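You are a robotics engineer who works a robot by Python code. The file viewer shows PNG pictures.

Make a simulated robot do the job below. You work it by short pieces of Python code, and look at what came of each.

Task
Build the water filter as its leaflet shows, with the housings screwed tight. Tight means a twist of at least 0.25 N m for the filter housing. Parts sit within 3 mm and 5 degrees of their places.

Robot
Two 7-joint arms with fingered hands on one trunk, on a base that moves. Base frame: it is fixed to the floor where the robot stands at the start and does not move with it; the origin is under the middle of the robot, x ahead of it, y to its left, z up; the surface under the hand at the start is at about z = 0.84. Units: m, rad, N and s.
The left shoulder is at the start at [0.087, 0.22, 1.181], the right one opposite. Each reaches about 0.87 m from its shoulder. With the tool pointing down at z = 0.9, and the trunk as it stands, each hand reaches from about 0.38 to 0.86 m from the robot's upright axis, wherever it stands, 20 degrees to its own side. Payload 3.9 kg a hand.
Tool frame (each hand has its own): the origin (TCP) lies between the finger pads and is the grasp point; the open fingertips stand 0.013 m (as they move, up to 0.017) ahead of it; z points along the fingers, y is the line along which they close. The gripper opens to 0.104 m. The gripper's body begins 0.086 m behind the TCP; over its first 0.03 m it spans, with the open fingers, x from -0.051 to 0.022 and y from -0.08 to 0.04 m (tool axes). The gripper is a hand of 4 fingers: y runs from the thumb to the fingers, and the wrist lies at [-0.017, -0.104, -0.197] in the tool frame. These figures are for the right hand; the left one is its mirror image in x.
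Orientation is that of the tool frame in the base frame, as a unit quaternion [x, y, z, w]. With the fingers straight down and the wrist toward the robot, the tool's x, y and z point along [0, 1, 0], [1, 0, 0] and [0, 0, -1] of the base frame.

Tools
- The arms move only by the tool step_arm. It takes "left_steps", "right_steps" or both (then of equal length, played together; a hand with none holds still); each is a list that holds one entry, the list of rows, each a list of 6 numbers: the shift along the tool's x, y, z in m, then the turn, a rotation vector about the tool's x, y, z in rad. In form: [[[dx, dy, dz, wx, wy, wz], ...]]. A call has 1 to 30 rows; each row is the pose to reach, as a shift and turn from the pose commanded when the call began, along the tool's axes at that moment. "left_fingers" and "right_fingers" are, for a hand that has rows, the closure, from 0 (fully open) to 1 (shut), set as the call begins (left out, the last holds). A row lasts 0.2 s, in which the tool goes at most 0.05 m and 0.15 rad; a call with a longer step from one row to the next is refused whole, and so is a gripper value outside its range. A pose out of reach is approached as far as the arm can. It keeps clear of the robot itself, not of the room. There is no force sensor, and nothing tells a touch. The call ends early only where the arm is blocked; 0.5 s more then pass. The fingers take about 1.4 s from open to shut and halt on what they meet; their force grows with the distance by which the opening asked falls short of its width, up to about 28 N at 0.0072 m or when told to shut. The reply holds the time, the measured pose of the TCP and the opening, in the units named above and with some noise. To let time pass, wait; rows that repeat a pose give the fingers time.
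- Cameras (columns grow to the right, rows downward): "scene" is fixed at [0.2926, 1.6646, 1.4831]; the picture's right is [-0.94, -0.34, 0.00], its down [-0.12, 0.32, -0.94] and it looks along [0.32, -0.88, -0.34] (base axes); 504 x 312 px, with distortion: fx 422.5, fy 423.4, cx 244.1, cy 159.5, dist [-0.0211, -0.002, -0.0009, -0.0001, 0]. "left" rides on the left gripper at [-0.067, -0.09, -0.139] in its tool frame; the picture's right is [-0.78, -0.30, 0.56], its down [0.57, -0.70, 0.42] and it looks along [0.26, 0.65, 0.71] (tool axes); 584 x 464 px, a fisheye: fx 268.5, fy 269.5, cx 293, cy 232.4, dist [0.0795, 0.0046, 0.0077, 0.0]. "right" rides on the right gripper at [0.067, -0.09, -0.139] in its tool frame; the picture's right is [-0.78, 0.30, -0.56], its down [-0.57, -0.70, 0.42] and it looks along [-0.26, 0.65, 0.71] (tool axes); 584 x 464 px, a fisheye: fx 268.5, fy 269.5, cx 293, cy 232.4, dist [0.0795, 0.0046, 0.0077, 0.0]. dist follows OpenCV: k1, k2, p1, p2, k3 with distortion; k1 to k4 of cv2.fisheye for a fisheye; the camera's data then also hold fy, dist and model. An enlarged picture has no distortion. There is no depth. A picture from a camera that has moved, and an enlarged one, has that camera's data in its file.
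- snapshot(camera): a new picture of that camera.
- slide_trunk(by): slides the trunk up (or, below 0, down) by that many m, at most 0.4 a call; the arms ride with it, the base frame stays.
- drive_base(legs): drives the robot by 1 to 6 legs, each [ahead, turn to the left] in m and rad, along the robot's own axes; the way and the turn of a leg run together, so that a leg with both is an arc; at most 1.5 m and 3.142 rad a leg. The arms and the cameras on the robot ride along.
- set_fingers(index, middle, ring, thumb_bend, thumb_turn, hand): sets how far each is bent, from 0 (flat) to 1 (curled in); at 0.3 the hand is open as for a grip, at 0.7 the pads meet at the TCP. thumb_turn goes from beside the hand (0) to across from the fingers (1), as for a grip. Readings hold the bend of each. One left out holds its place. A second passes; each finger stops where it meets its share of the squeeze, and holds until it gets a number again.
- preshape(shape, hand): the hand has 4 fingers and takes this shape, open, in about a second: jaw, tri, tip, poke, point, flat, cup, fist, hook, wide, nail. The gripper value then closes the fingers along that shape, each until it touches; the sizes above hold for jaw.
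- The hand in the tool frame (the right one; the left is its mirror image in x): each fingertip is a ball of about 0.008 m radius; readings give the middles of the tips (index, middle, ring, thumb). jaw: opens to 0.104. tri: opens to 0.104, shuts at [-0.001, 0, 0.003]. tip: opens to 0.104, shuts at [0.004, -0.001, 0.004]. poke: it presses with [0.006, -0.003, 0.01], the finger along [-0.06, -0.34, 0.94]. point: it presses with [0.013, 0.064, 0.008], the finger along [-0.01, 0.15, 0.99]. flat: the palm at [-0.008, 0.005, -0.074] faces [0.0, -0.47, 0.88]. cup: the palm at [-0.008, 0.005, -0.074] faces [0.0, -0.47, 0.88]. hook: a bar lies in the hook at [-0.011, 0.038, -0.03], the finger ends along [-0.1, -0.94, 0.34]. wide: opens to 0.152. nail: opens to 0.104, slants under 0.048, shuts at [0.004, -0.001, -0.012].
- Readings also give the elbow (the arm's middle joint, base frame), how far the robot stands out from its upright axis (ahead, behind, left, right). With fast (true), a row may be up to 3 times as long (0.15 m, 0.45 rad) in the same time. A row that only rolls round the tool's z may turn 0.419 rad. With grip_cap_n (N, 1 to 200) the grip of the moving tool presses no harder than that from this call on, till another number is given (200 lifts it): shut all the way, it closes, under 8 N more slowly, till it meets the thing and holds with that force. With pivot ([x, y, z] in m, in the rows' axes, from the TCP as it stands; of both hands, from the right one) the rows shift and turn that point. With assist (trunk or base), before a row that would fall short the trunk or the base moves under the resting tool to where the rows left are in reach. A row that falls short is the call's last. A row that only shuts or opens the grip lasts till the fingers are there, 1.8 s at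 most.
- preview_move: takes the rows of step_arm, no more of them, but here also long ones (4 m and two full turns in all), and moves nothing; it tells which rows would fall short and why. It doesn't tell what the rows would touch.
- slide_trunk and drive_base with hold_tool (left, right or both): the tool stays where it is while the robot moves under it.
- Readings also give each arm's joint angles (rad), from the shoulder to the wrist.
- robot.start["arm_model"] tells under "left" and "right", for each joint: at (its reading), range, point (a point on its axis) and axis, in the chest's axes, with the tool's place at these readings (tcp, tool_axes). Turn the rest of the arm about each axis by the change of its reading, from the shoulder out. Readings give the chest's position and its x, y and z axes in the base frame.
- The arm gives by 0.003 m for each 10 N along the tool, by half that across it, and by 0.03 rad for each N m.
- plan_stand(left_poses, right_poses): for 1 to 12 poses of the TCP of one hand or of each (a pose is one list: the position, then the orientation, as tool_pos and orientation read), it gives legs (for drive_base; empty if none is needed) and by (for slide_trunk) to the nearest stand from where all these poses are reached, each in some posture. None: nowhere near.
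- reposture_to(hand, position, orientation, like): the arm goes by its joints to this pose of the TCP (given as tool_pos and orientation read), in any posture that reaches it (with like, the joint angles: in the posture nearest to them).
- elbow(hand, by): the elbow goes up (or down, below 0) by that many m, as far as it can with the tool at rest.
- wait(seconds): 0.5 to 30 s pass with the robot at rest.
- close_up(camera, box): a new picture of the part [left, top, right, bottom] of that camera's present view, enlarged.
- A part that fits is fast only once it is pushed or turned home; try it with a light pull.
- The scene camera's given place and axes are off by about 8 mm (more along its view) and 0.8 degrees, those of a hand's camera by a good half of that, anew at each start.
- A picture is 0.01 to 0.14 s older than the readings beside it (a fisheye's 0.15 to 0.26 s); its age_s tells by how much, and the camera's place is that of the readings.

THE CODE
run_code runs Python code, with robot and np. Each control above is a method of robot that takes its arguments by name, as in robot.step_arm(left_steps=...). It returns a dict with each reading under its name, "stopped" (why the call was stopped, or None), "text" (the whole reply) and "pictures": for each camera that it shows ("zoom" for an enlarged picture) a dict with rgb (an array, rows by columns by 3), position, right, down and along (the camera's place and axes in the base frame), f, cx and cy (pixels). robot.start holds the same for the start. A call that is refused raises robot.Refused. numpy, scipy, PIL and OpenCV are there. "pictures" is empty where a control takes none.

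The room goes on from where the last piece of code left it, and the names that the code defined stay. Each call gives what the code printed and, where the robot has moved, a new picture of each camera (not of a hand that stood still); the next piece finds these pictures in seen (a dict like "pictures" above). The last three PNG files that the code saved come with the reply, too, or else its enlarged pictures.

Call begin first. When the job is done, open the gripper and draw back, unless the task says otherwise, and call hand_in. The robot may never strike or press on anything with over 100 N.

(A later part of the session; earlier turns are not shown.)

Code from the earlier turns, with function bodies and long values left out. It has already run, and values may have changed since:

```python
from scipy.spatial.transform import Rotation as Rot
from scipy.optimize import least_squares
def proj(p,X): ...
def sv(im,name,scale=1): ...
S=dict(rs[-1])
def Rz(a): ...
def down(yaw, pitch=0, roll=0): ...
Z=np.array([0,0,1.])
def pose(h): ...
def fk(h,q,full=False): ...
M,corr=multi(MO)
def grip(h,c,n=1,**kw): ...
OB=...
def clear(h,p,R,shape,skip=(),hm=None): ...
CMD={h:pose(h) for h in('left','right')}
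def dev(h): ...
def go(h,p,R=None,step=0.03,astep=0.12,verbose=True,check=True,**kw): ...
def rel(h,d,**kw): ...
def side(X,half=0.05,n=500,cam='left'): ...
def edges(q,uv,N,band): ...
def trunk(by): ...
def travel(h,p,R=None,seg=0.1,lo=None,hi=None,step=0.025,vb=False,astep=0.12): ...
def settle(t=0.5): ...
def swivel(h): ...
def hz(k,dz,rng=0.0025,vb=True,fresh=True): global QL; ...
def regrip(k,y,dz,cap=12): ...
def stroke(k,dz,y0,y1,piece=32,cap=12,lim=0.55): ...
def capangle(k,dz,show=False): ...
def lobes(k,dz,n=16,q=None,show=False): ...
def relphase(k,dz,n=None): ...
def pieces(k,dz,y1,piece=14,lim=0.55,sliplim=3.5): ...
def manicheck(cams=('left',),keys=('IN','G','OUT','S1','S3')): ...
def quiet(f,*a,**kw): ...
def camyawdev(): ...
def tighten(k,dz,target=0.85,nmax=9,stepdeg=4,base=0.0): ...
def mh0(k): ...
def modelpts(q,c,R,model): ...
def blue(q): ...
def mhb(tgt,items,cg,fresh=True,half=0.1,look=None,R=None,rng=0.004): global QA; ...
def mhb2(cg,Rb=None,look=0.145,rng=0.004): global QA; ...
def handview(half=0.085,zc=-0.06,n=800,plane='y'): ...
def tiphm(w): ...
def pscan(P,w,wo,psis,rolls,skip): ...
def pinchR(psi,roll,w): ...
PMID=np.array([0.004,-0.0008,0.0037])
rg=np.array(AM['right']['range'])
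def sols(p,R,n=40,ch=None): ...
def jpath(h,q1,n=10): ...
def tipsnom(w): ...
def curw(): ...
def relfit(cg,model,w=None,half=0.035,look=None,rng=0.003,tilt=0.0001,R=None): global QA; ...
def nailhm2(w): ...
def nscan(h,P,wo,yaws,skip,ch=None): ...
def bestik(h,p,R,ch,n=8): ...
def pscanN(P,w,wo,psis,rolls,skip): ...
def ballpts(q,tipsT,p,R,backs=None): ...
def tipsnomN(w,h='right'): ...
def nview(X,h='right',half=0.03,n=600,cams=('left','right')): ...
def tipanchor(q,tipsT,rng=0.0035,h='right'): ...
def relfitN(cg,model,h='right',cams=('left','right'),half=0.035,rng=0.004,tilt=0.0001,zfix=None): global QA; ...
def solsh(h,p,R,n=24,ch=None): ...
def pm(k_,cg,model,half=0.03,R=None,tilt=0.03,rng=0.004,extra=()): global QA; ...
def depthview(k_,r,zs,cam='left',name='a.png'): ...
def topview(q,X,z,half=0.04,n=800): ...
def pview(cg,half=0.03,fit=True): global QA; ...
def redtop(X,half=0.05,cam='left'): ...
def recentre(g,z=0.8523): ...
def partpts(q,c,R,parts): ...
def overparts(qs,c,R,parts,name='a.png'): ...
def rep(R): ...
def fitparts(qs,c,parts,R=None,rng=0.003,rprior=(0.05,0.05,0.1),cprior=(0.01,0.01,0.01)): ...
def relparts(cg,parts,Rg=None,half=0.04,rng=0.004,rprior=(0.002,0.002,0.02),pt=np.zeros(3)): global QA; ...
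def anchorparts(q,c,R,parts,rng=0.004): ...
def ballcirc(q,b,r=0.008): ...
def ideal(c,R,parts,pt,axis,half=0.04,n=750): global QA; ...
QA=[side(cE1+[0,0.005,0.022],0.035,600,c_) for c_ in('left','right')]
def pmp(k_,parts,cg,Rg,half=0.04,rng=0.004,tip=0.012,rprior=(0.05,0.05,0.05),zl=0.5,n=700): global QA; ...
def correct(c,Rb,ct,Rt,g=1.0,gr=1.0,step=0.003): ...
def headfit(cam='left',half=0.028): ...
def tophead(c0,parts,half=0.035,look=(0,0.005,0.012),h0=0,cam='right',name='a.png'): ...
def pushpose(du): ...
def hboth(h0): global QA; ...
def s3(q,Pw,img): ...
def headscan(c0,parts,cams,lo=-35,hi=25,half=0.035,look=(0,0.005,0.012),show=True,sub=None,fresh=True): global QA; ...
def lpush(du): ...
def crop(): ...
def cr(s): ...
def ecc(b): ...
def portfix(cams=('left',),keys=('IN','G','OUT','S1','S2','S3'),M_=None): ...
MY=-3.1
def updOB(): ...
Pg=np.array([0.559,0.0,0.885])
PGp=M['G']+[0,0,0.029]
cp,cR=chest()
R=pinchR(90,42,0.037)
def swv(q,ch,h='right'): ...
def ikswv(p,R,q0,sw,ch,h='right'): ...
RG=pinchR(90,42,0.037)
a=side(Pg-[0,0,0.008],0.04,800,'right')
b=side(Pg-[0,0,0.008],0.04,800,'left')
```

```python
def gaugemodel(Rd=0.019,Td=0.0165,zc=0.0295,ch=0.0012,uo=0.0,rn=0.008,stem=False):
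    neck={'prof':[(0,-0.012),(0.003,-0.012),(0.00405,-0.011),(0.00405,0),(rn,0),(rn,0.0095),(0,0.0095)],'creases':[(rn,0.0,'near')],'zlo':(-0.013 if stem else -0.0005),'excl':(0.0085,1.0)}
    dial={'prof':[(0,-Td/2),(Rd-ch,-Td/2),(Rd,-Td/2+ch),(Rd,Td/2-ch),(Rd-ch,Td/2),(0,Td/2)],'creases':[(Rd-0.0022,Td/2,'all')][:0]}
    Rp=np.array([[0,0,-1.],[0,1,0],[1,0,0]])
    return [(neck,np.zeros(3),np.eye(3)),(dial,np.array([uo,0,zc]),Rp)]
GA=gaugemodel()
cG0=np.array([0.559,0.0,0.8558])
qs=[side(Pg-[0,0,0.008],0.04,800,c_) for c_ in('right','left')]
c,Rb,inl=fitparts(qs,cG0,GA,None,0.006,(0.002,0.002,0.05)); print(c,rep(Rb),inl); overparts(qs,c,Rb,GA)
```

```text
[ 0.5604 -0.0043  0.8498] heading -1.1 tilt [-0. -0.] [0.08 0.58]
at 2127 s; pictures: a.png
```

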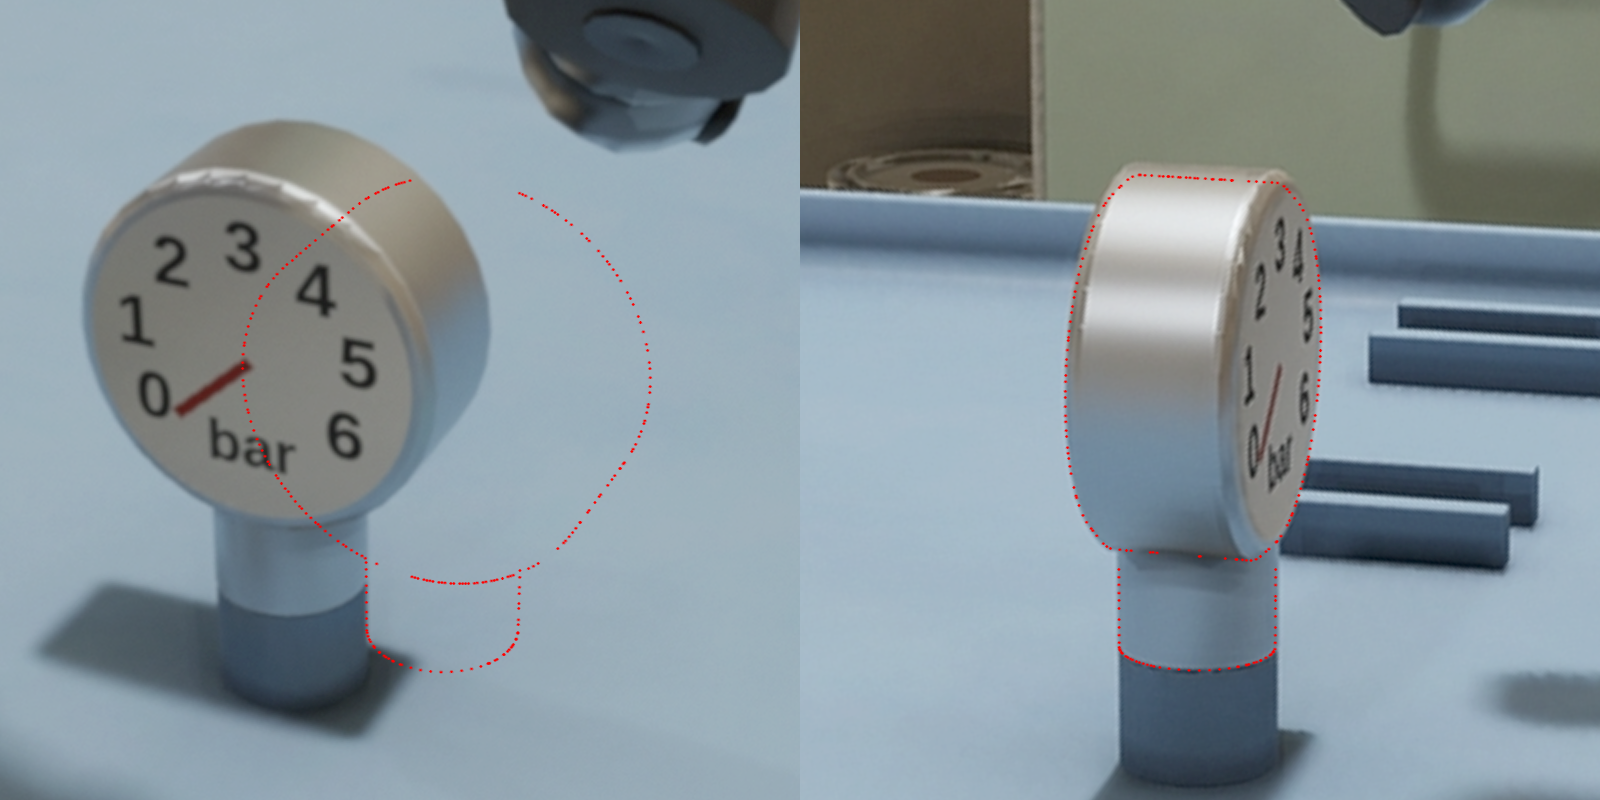

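```python
cG0=np.array([0.556,0.012,0.8535])
c,Rb,inl=fitparts(qs,cG0,GA,None,0.006,(0.002,0.002,0.05)); print(c,rep(Rb),inl)
def fitdims(qs,c,Rb,mk,x0,sig):
    x=np.array(x0,float)
    # finite-difference on signed normal distance: use nearest model point
    from scipy.spatial import cKDTree
    E=[]
    for q in qs:
        Pb,N=partpts(q,c,Rb,mk(*x)); uv=proj(q,Pb@Rb.T+c); e,g=edges(q,uv,N,9); E.append((e[g],N[g]))
    def res(y):
        parts=mk(*y[:len(x)]); cc=c+y[len(x):len(x)+3]; Rr=Rz(y[-1]*1000)@Rb; o=[]
        for q,(e,N) in zip(qs,E):
            Pb,Nm=partpts(q,cc,Rr,parts); uv=proj(q,Pb@Rr.T+cc); d,i=cKDTree(uv).query(e); o.append(((uv[i]-e)*Nm[i]).sum(1))
        return np.concatenate(o)
    y=np.r_[x,0,0,0,0]; y0=y.copy(); sg=np.r_[sig,0.01,0.01,0.01,0.003]
    for it in range(2):
        r=res(y); J=np.array([(res(y+np.eye(len(y))[i]*3e-4)-res(y-np.eye(len(y))[i]*3e-4))/6e-4 for i in range(len(y))]).T
        y=y+least_squares(lambda d: np.r_[r+J@d,(y+d-y0)/sg*3],0*y,loss='cauchy',f_scale=1.5,x_scale=1e-3).x
    return y,(abs(res(y))<1.5).mean()
y,s=fitdims(qs,c,Rb,gaugemodel,[0.019,0.0165,0.0295,0.0012,0.0],[0.001,0.001,0.001,0.0005,0.0005]); print((y*1000).round(2),s)
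GA=gaugemodel(*y[:5]); cG0=c+y[5:8]
cG0,RG0,inl=fitparts(qs,cG0,GA,None,0.002,(0.002,0.002,0.05)); print(cG0,rep(RG0),inl); overparts(qs,cG0,RG0,GA)
```

```text
[0.5562 0.0112 0.8548] heading 0.9 tilt [-0.  -0.1] [0.79 0.56]
[18.97 16.3  29.17  1.08  0.03  0.    0.02  0.21 -0.22] 0.7542277339346111
[0.5562 0.0112 0.855 ] heading 0.6 tilt [ 0. -0.] [0.89 0.68]
at 2127 s; pictures: a.png
```

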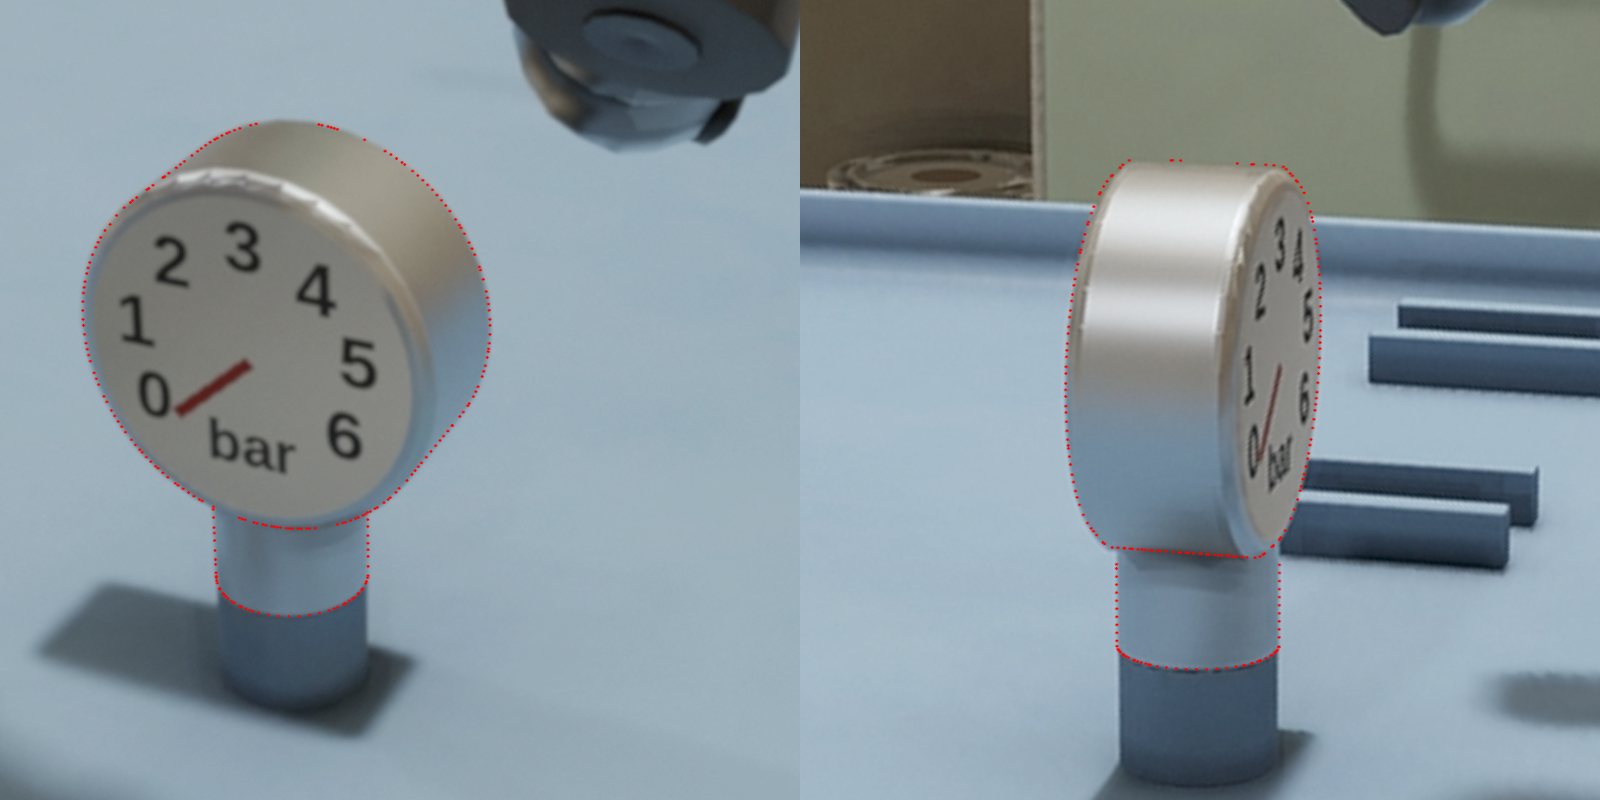

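```python
ptG=np.array([0,0,0.0292]); RG=pinchR(90.6,42,0.036)
OB['gauge']=[(0.5562,0.0112+s,0.011,0.903) for s in(-0.009,0.009)]
grip('right',0.50,2,grip_cap_n=5)
pG=cG0+ptG-RG@PMID
go('right',pG-RG[:,2]*0.035+[0,0,0.005],RG,step=0.01)
go('right',pG,RG,step=0.006)
ideal(cG0,RG0,GA,ptG,[0,1,0],half=0.05)
```

```text
right cmd [0.5333 0.0111 0.9207] dev mm [-1.7 -0.7 -0.7] deg [0.04 0.1  0.19] elbow z 1.1383
right cmd [0.5568 0.0113 0.8897] dev mm [-0.6 -1.8  1.1] deg [ 0.22 -0.02  0.1 ] elbow z 1.1278
w 0.0519839659070854 tips-mid [[-2.1, 32.6, 0.5], [-1.9, -35.7, 0.6]] [(array([0.1, 0. ]), np.float64(0.55)), (array([0.4, 0. ]), np.float64(0.83))]
at 2131 s; pictures: scene, right, a.png
```

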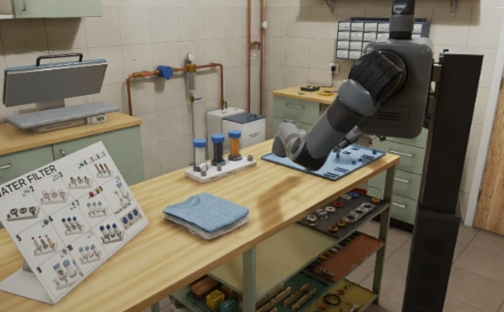

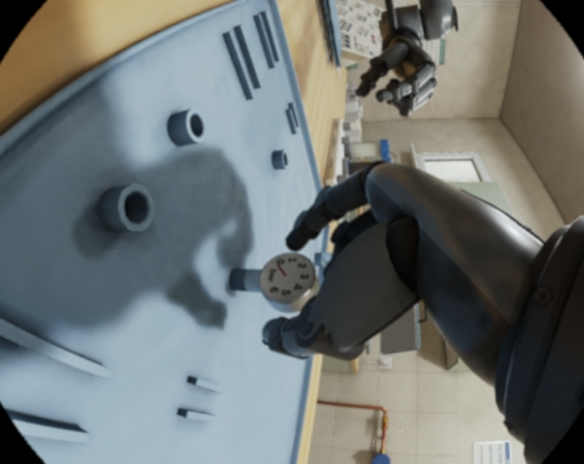

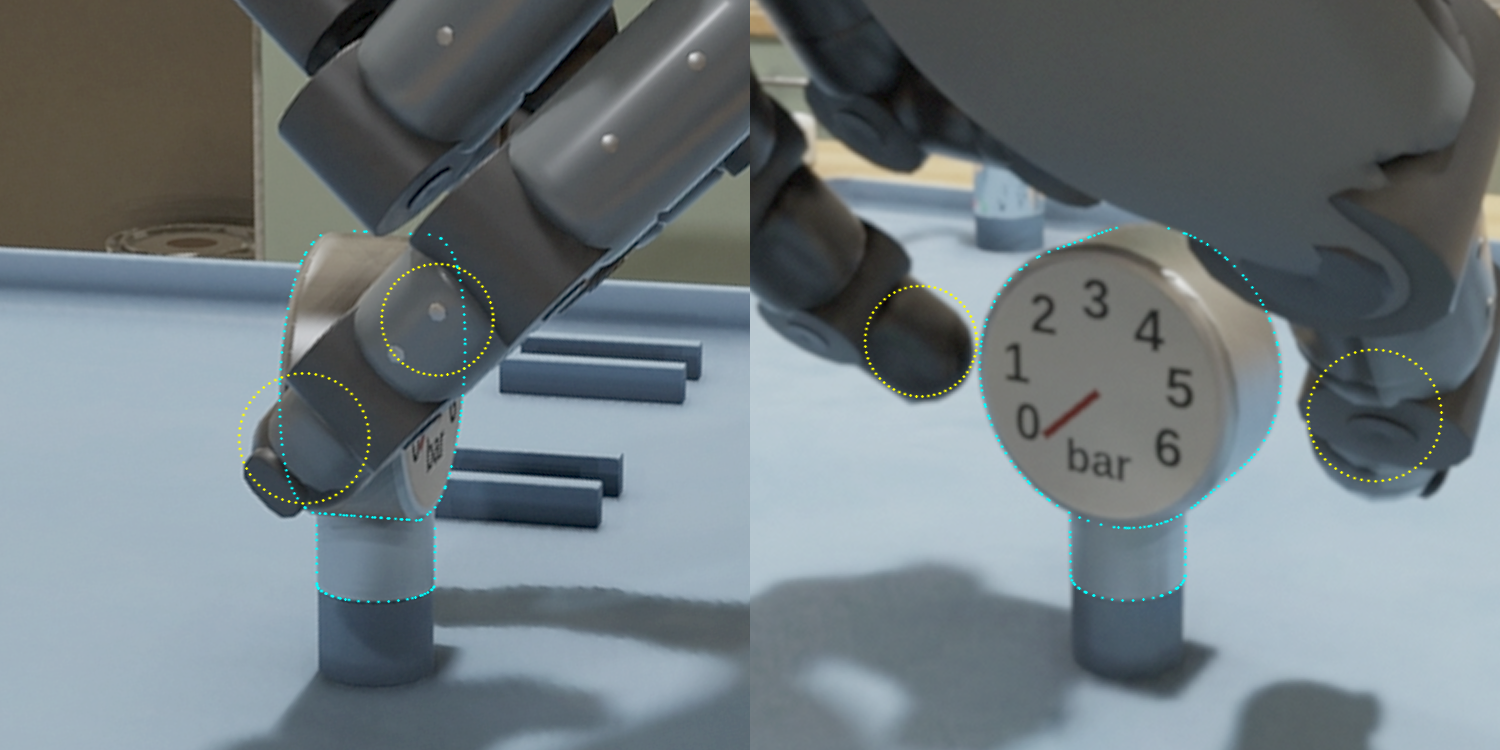

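```python
rel('right',[0.0016,0.001,0.0003],step=0.001)
grip('right',0.585,2,grip_cap_n=5)
ideal(cG0,RG0,GA,ptG,[0,1,0],half=0.04)
```

```text
right cmd [0.5584 0.0123 0.89  ] dev mm [-0.2 -1.5 -0.1] deg [ 0.06 -0.    0.2 ] elbow z 1.127
w 0.041885479288221034 tips-mid [[1.1, 28.5, -1.1], [0.3, -29.7, -0.1]] [(array([0.1, 0. ]), np.float64(0.53)), (array([ 0.9, -0.4]), np.float64(0.61))]
at 2134 s; pictures: scene, right, a.png
```

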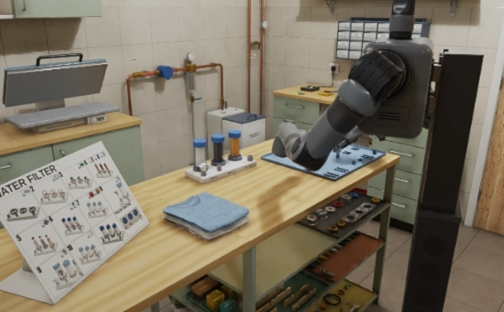

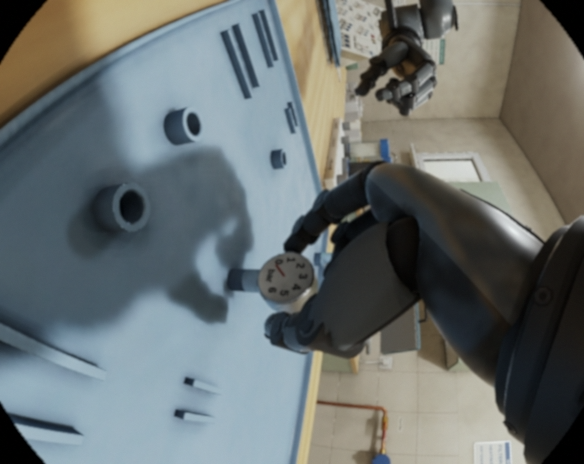

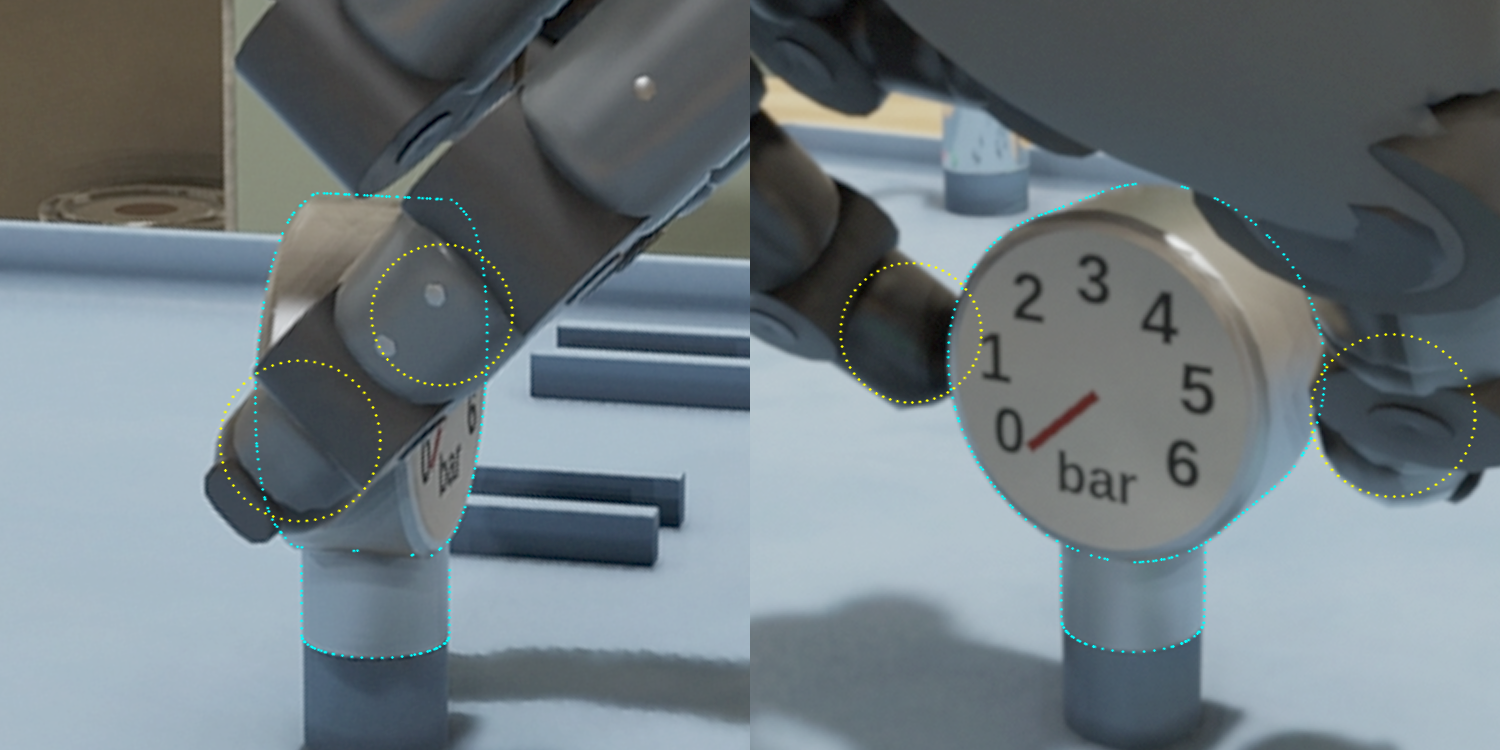

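```python
grip('right',0.80,6,grip_cap_n=5); settle()
print(S['right_finger_gap'],S['right_fingertips'],dev('right'))
def gfit(cg,Rg,parts,half=0.04,look=(0,0,0.02),rng=0.003,rprior=(0.05,0.05,0.05),name='a.png',cams=('left','right')):
    global QA
    settle(); QA=[side(cg+np.array(look),half,750,c_) for c_ in cams]
    c,Rb,inl=fitparts(QA,cg,parts,Rg,rng,rprior); overparts(QA,c,Rb,parts,name); print(c.round(4),((c-cg)*1000).round(1),rep(Rb),inl); return c,Rb
c,Rb=gfit(cG0,RG0,GA)
```

```text
0.0311 [[0.009, 0.0234, 0.0048], [-0.0105, -0.0018, -0.0544], [-0.0305, -0.0047, -0.062], [-0.0006, -0.0255, 0.0028]] (array([-0.3852, -1.5597, -0.0128]), array([ 0.0581, -0.002 ,  0.1953]))
[0.5567 0.0102 0.855 ] [ 0.4 -1.  -0. ] heading 0.7 tilt [ 0.  -0.1] [0.55 0.29]
at 2136 s; pictures: scene, right, a.png
```

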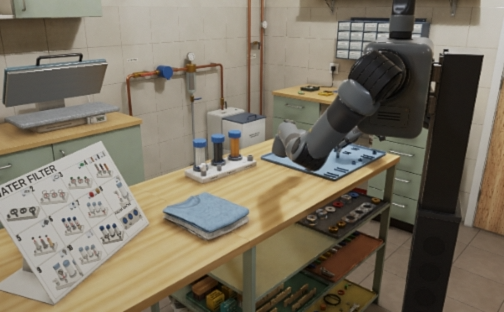

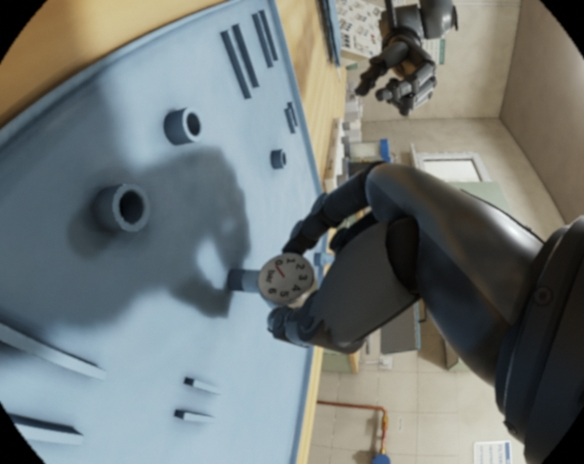

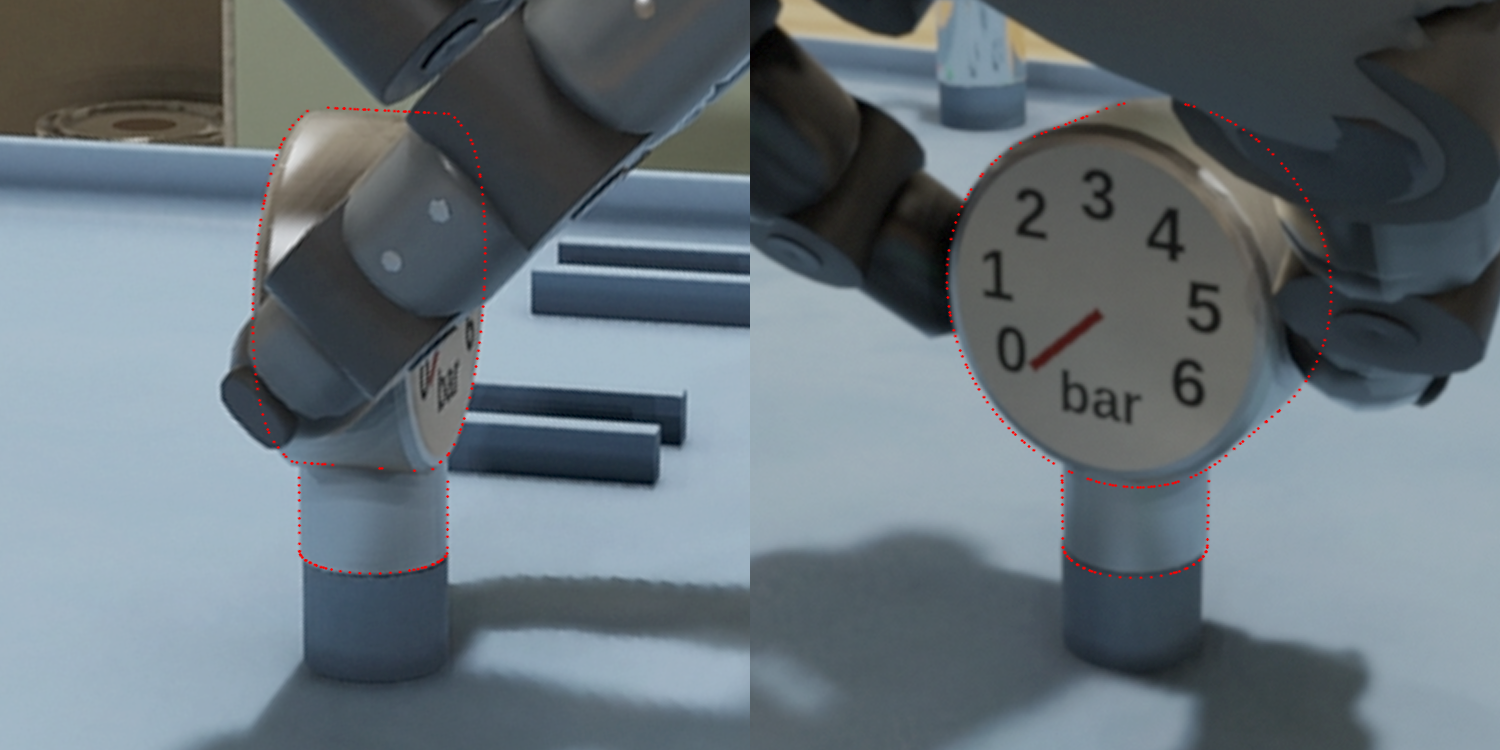

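```python
rel('right',[0,-0.0003,0.007],step=0.0015)
c1,R1=gfit(c+[0,0,0.007],Rb,GA,name='b.png')
rel('right',[0,0,0.015],step=0.002)
c1,R1=gfit(c1+[0,0,0.015],R1,GA,look=(0,0,0.012))
print(S['right_finger_gap'])
```

```text
right cmd [0.5584 0.012  0.897 ] dev mm [ 0.2 -1.2  0.5] deg [-0.09 -0.03  0.26] elbow z 1.1309
[0.5566 0.0106 0.8618] [-0.1  0.5 -0.2] heading 2.2 tilt [ 0.2 -0.9] [0.45 0.6 ]
right cmd [0.5584 0.012  0.912 ] dev mm [ 0.  -0.4  2. ] deg [-0.05 -0.02  0.15] elbow z 1.1311
[0.5569 0.0115 0.8786] [0.3 0.9 1.8] heading 0.7 tilt [-0.5 -0.9] [0.22 0.57]
0.0331
at 2141 s; pictures: scene, right, b.png, a.png
```

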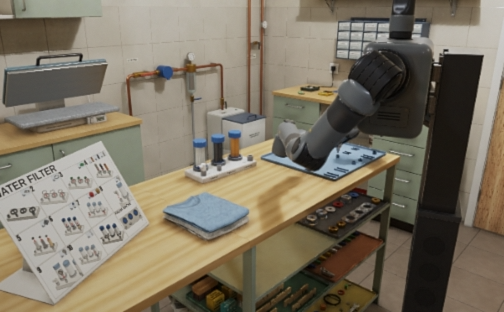

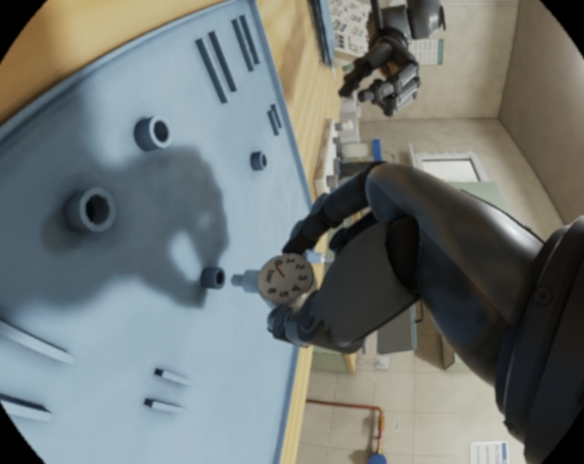

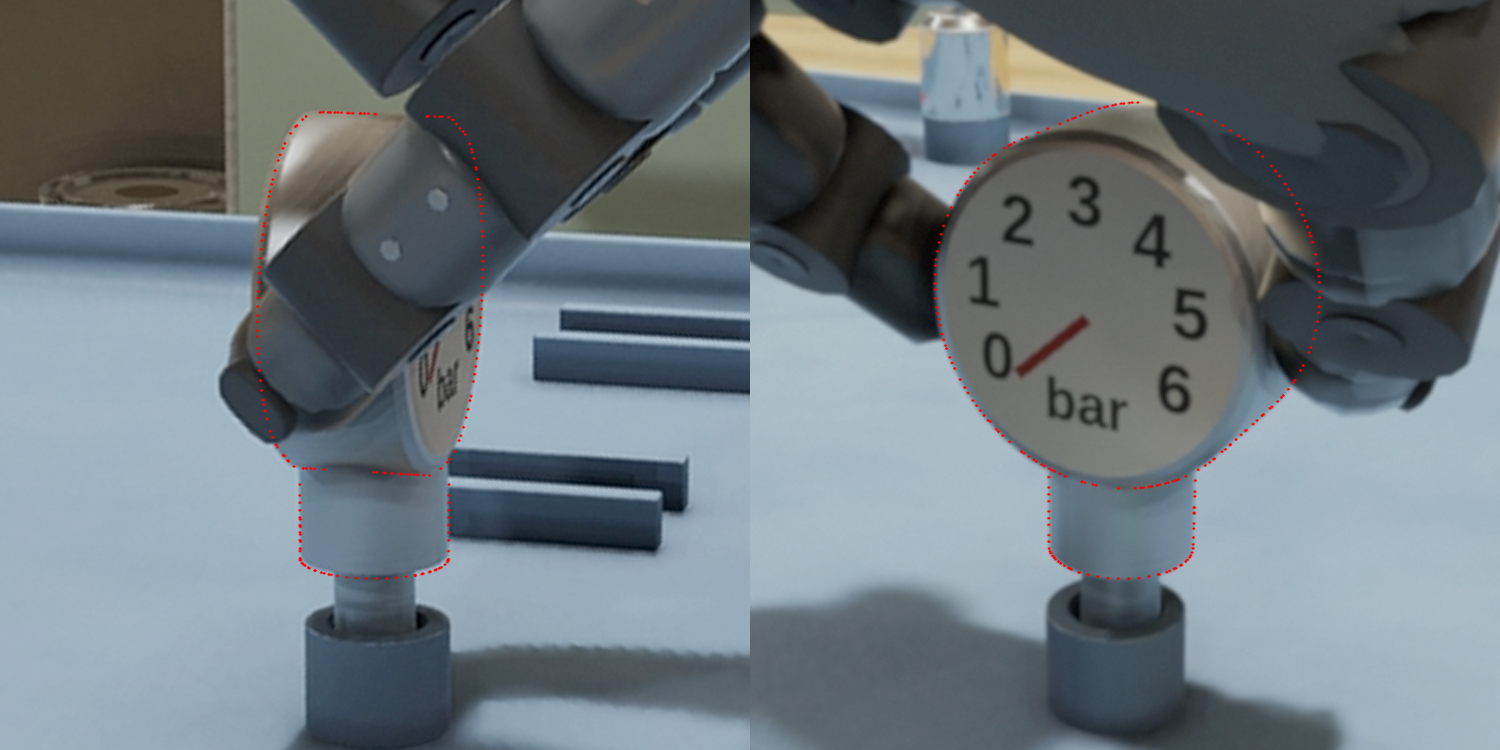

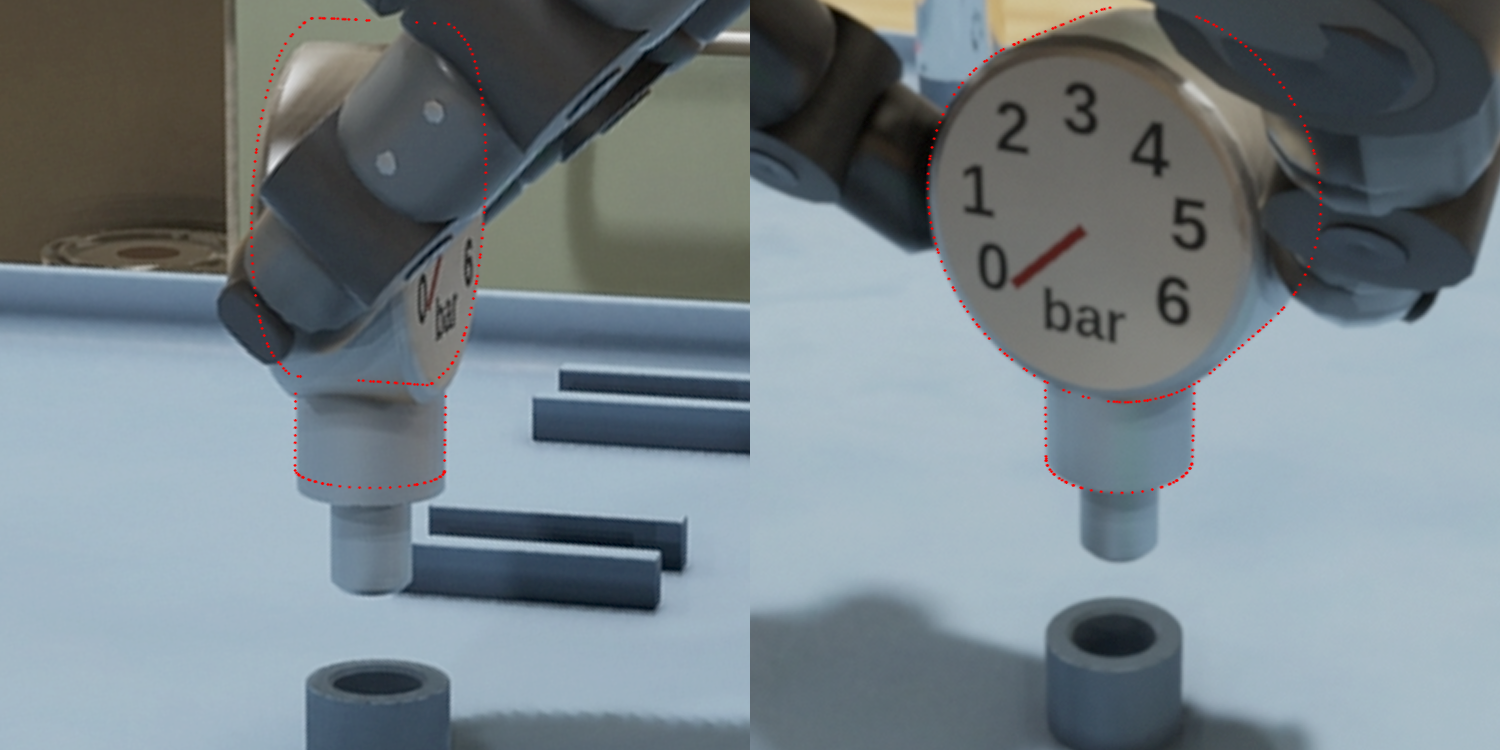

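```python
GAS=gaugemodel(*y[:5],stem=True)
GAS[0][0]['prof']=[(0,-0.0112),(0.0033,-0.0112),(0.00425,-0.0102),(0.00425,0),(0.008,0),(0.008,0.0095),(0,0.0095)]
q=side(c1+[0,0,0.012],0.04,750,'right')
c2,R2,inl=fitparts([q],c1,GAS,R1,0.002,(0.02,0.02,0.05),(0.003,0.003,0.003)); overparts([q],c2,R2,GAS,'b.png'); print(c2,rep(R2),inl)
p_,Rt_=pose('right'); INH=(Rt_.T@(c2-p_),Rt_.T@R2); print(INH[0])
rel('right',[0,0,0.08],step=0.012)
travel('left',[0.56,0.45,1.04],down(-68,45))
travel('left',[0.62,0.66,1.04],down(-45,42))
travel('left',[0.70,0.76,0.98],down(-33,42))
```

```text
[0.558  0.0121 0.8779] heading 0.8 tilt [-0.3 -0.6] [0.77]
[ 0.0241 -0.0035  0.0265]
right cmd [0.5584 0.012  0.992 ] dev mm [-0.3  1.5  0.3] deg [-0.02  0.1   0.05] elbow z 1.1536
left cmd [0.56 0.45 1.04] dev [ 1.3 -0.3  2.9] [-0.04  0.29 -0.23] q [ 0.7  0.5 -1.   1.8  1.9 -0.5 -1. ] elbow z 1.1409 gap 0.015
left cmd [0.62 0.66 1.04] dev [0.8 2.1 0.8] [-0.15  0.23  0.13] q [ 0.4  0.6 -0.5  1.8  1.6 -0.6 -0.9] elbow z 1.1264 gap 0.015
left cmd [0.7  0.76 0.98] dev [ 1.7  0.6 -0.9] [-0.02 -0.12  0.01] q [ 0.5  0.4 -0.4  1.3  1.8 -0.6 -1.2] elbow z 1.1213 gap 0.015
at 2151 s; pictures: scene, right, left, b.png
```

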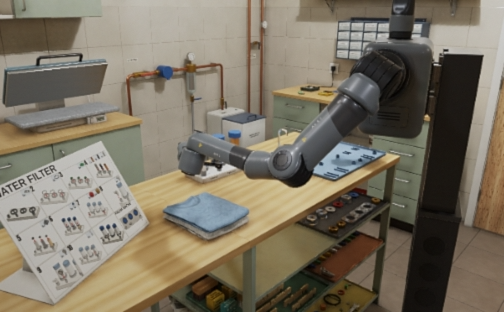

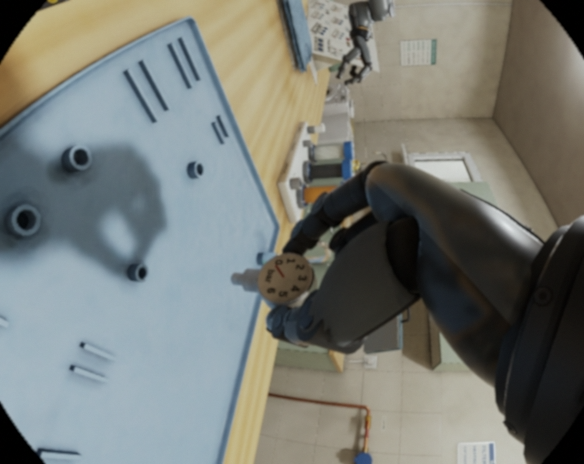

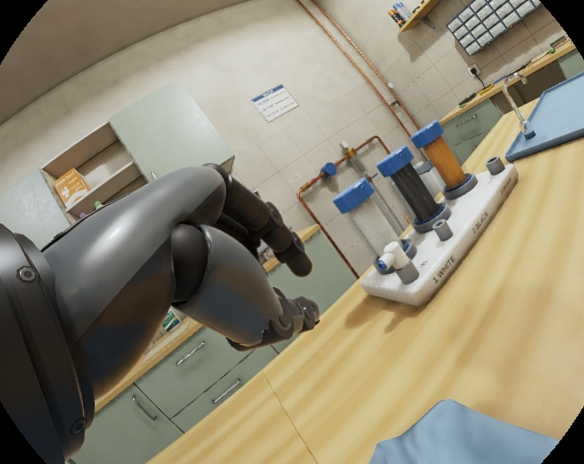

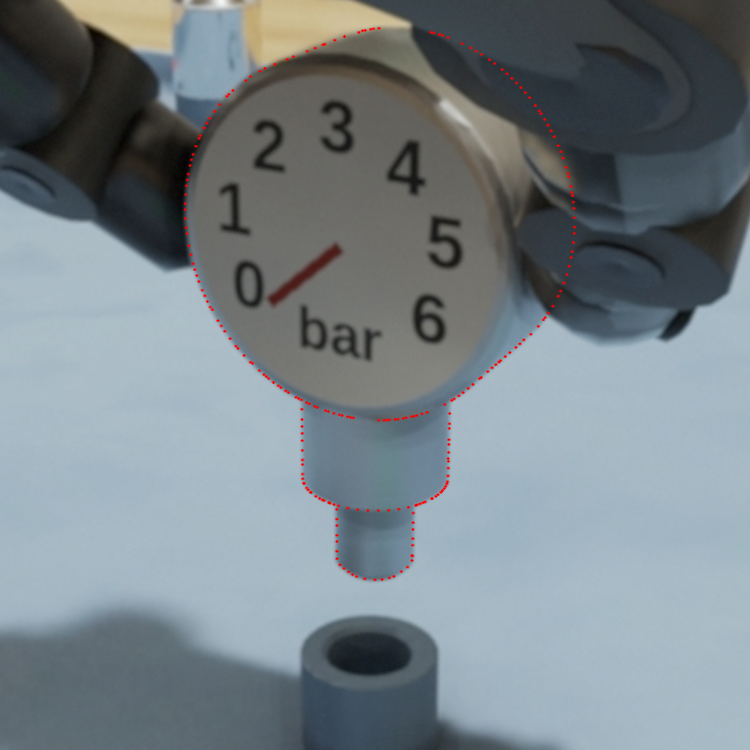

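```python
RGt=Rz(MY)@INH[1].T
def handfor(c,Rb): 
    Rt=Rb@INH[1].T; return np.array(c)-Rt@INH[0],Rt
pT,RT_=handfor(M['G']+[0,0,0.0112+0.02],Rz(MY)); print(pT)
for P in ([0.62,0.15,1.0],[0.67,0.33,1.0],[0.72,0.50,0.99],pT):
    print(clear('right',np.array(P),RT_,None,('gauge',),tiphm(0.034)))
travel('right',[0.62,0.15,1.0],RT_,lo=35,hi=60,step=0.018)
travel('right',[0.67,0.33,1.0],RT_,lo=35,hi=60,step=0.018)
travel('right',[0.72,0.50,0.99],RT_,lo=35,hi=60,step=0.018)
travel('right',pT+[-0.02,0,0.015],RT_,lo=35,hi=60,step=0.012)
print(S['right_finger_gap'])
```

```text
[0.785  0.5448 0.9562]
(0.0963, 'faucet')
(0.1298, 'faucet')
(0.0898, 'S2')
(0.0211, 'S1')
right cmd [0.62 0.15 1.  ] dev [ 0.1 -0.5  0. ] [-0.17 -0.16  0.06] q [-0.6  0.6  0.5  2.1  1.4 -1.  -1.6] elbow z 1.136 gap 0.0329
right cmd [0.67 0.33 1.  ] dev [-0.5 -0.4 -0.2] [-0.17 -0.16  0.06] q [-0.3  0.5  0.1  2.2  0.7 -0.9 -1.1] elbow z 1.0821 gap 0.033
right cmd [0.72 0.5  0.99] dev [-1.2  0.3  1. ] [-0.23 -0.03  0.18] q [ 0.2  0.5 -0.4  1.9  0.3 -0.8 -0.6] elbow z 1.0862 gap 0.0329
right cmd [0.765  0.5448 0.9712] dev [ 1.7 -1.5  1.2] [-0.33 -0.08  0.11] q [ 0.3  0.4 -0.5  1.6  0.3 -0.7 -0.6] elbow z 1.0919 gap 0.033
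0.033
at 2164 s; pictures: scene, right
```

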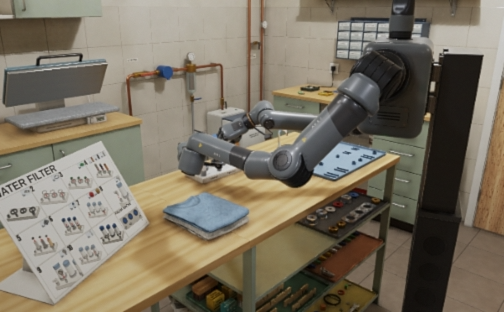

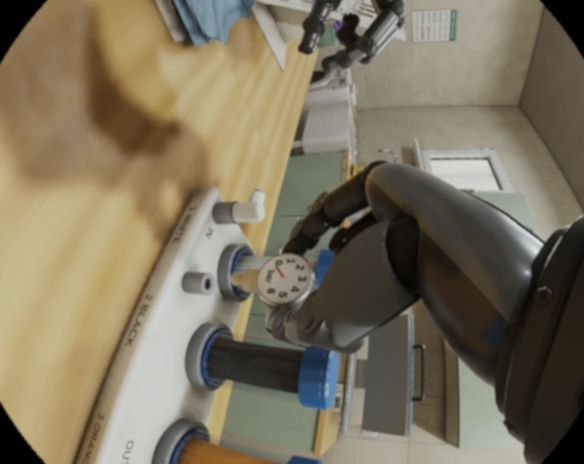

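```python
pT,RT_=handfor(M['G']+[0,0,0.0112+0.012],Rz(MY))
go('right',pT+[0,0,0.015],RT_,step=0.006,verbose=False)
go('right',pT,RT_,step=0.004)
def pred():
    p_,Rt_=pose('right'); return p_+Rt_@INH[0],Rt_@INH[1]
settle(); cg,Rg=pred()
cg,Rg,t=pmp('G',GAS,cg,Rg,half=0.05,tip=0.0112,zl=0.9,n=800)
```

```text
right cmd [0.785  0.5448 0.9482] dev mm [-0.2 -1.4  1.9] deg [-0.17 -0.16  0.06] elbow z 1.0954
base mm [-1.52 -1.71 24.97] tip [-1.63 -1.5  13.77] heading -3.6 tilt [ 0.6 -1. ] [0.51 0.54] [(array([-0.4,  0.9]), np.float64(0.57)), (array([-0.1, -0.3]), np.float64(0.71))] dev [-0.3 -1.4  2.2]
at 2168 s; pictures: scene, right, a.png
```

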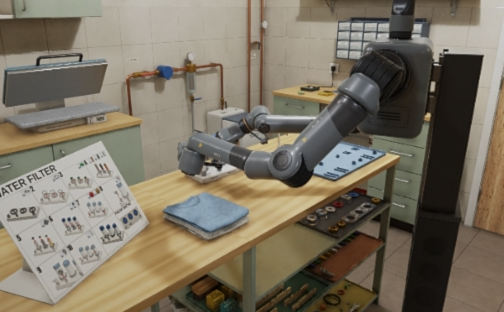

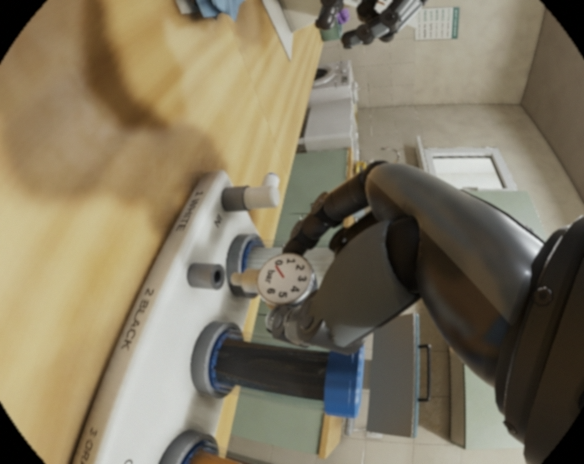

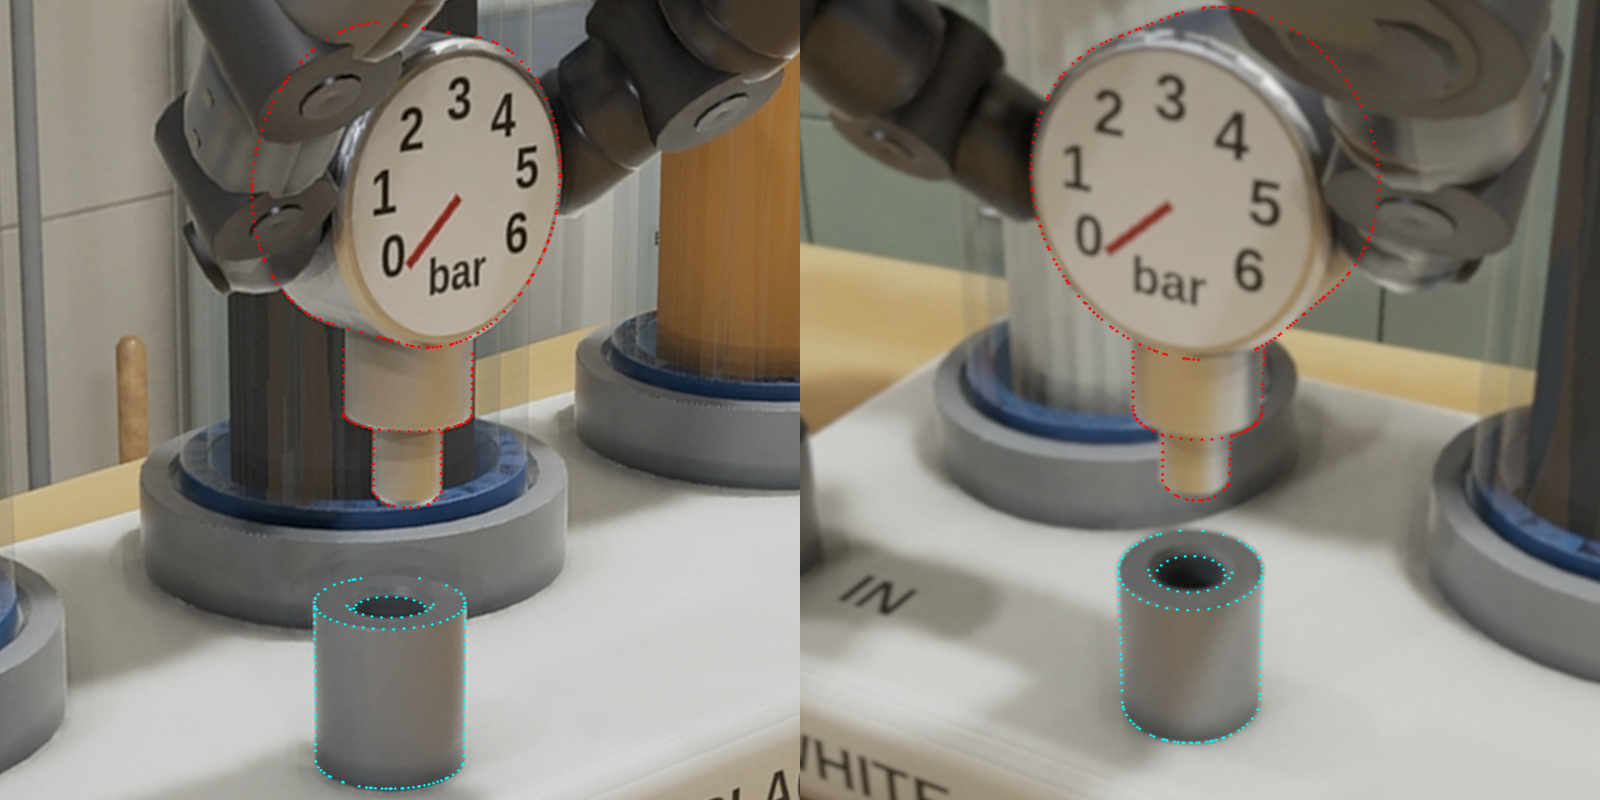

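```python
cg,Rg=correct(cg,Rg,M['G']+[0,0,0.0112+0.004],Rz(MY),g=1.0,gr=0.8,step=0.002)
cg,Rg,t=pmp('G',GAS,cg,Rg,half=0.045,tip=0.0112,zl=1.0,n=800)
```

```text
base mm [-1.13  0.83 14.95] tip [-1.26  1.02  3.75] heading -1.7 tilt [ 0.6 -1. ] [0.41 0.56] [(array([-0.3,  0.9]), np.float64(0.56)), (array([ 0.5, -0.5]), np.float64(0.58))] dev [-0.5 -1.   0. ]
at 2170 s; pictures: scene, right, a.png
```

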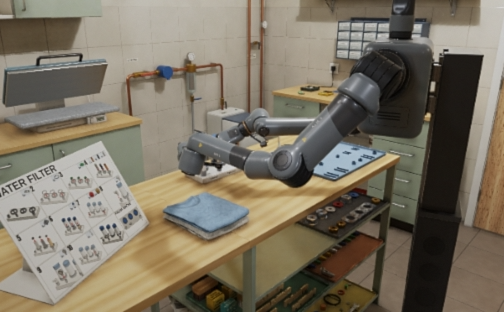

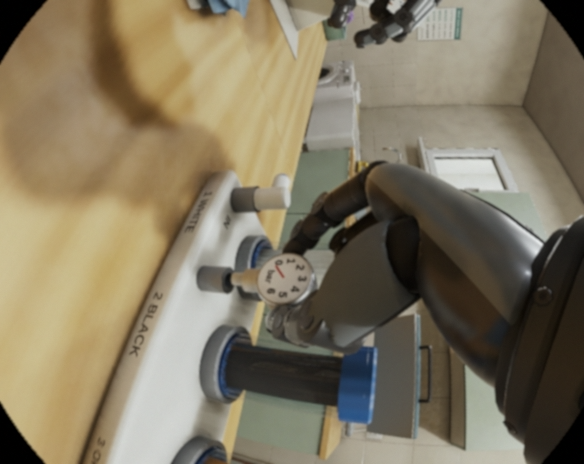

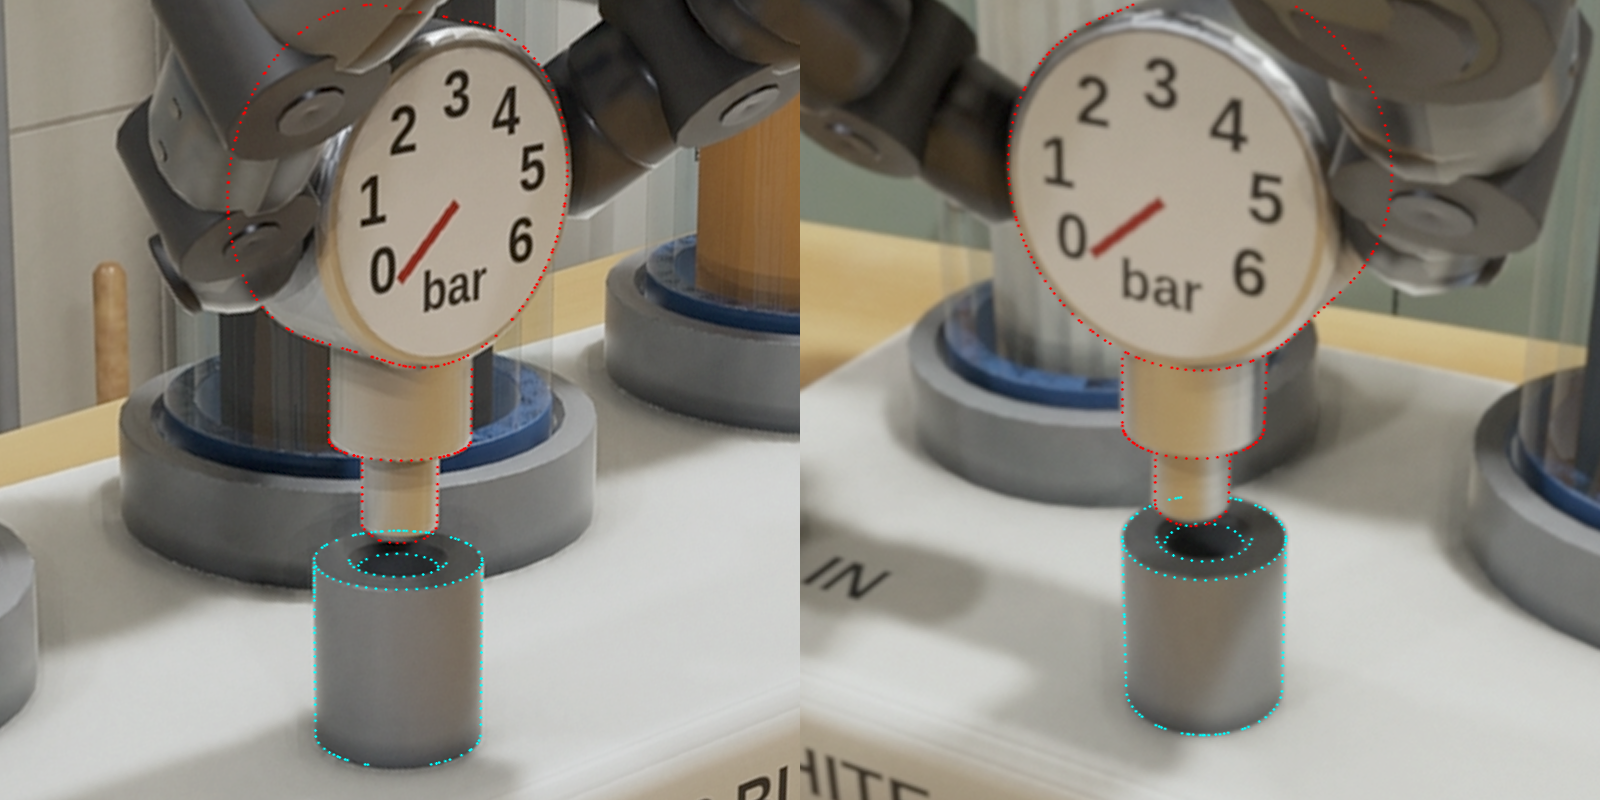

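```python
rel('right',[0.0012,-0.0009,-0.0022],step=0.0008,verbose=False)
cg,Rg,t=pmp('G',GAS,cg+[0.0012,-0.0009,-0.0022],Rg,half=0.045,tip=0.0112,zl=1.0,n=800)
```

```text
base mm [ 0.45  0.17 12.76] tip [0.36 0.37 1.56] heading -2.2 tilt [ 0.5 -1. ] [0.49 0.54] [(array([-0.2,  1.1]), np.float64(0.54)), (array([0.5, 0. ]), np.float64(0.52))] dev [-1.   0.4  1.3]
at 2171 s; pictures: scene, a.png
```

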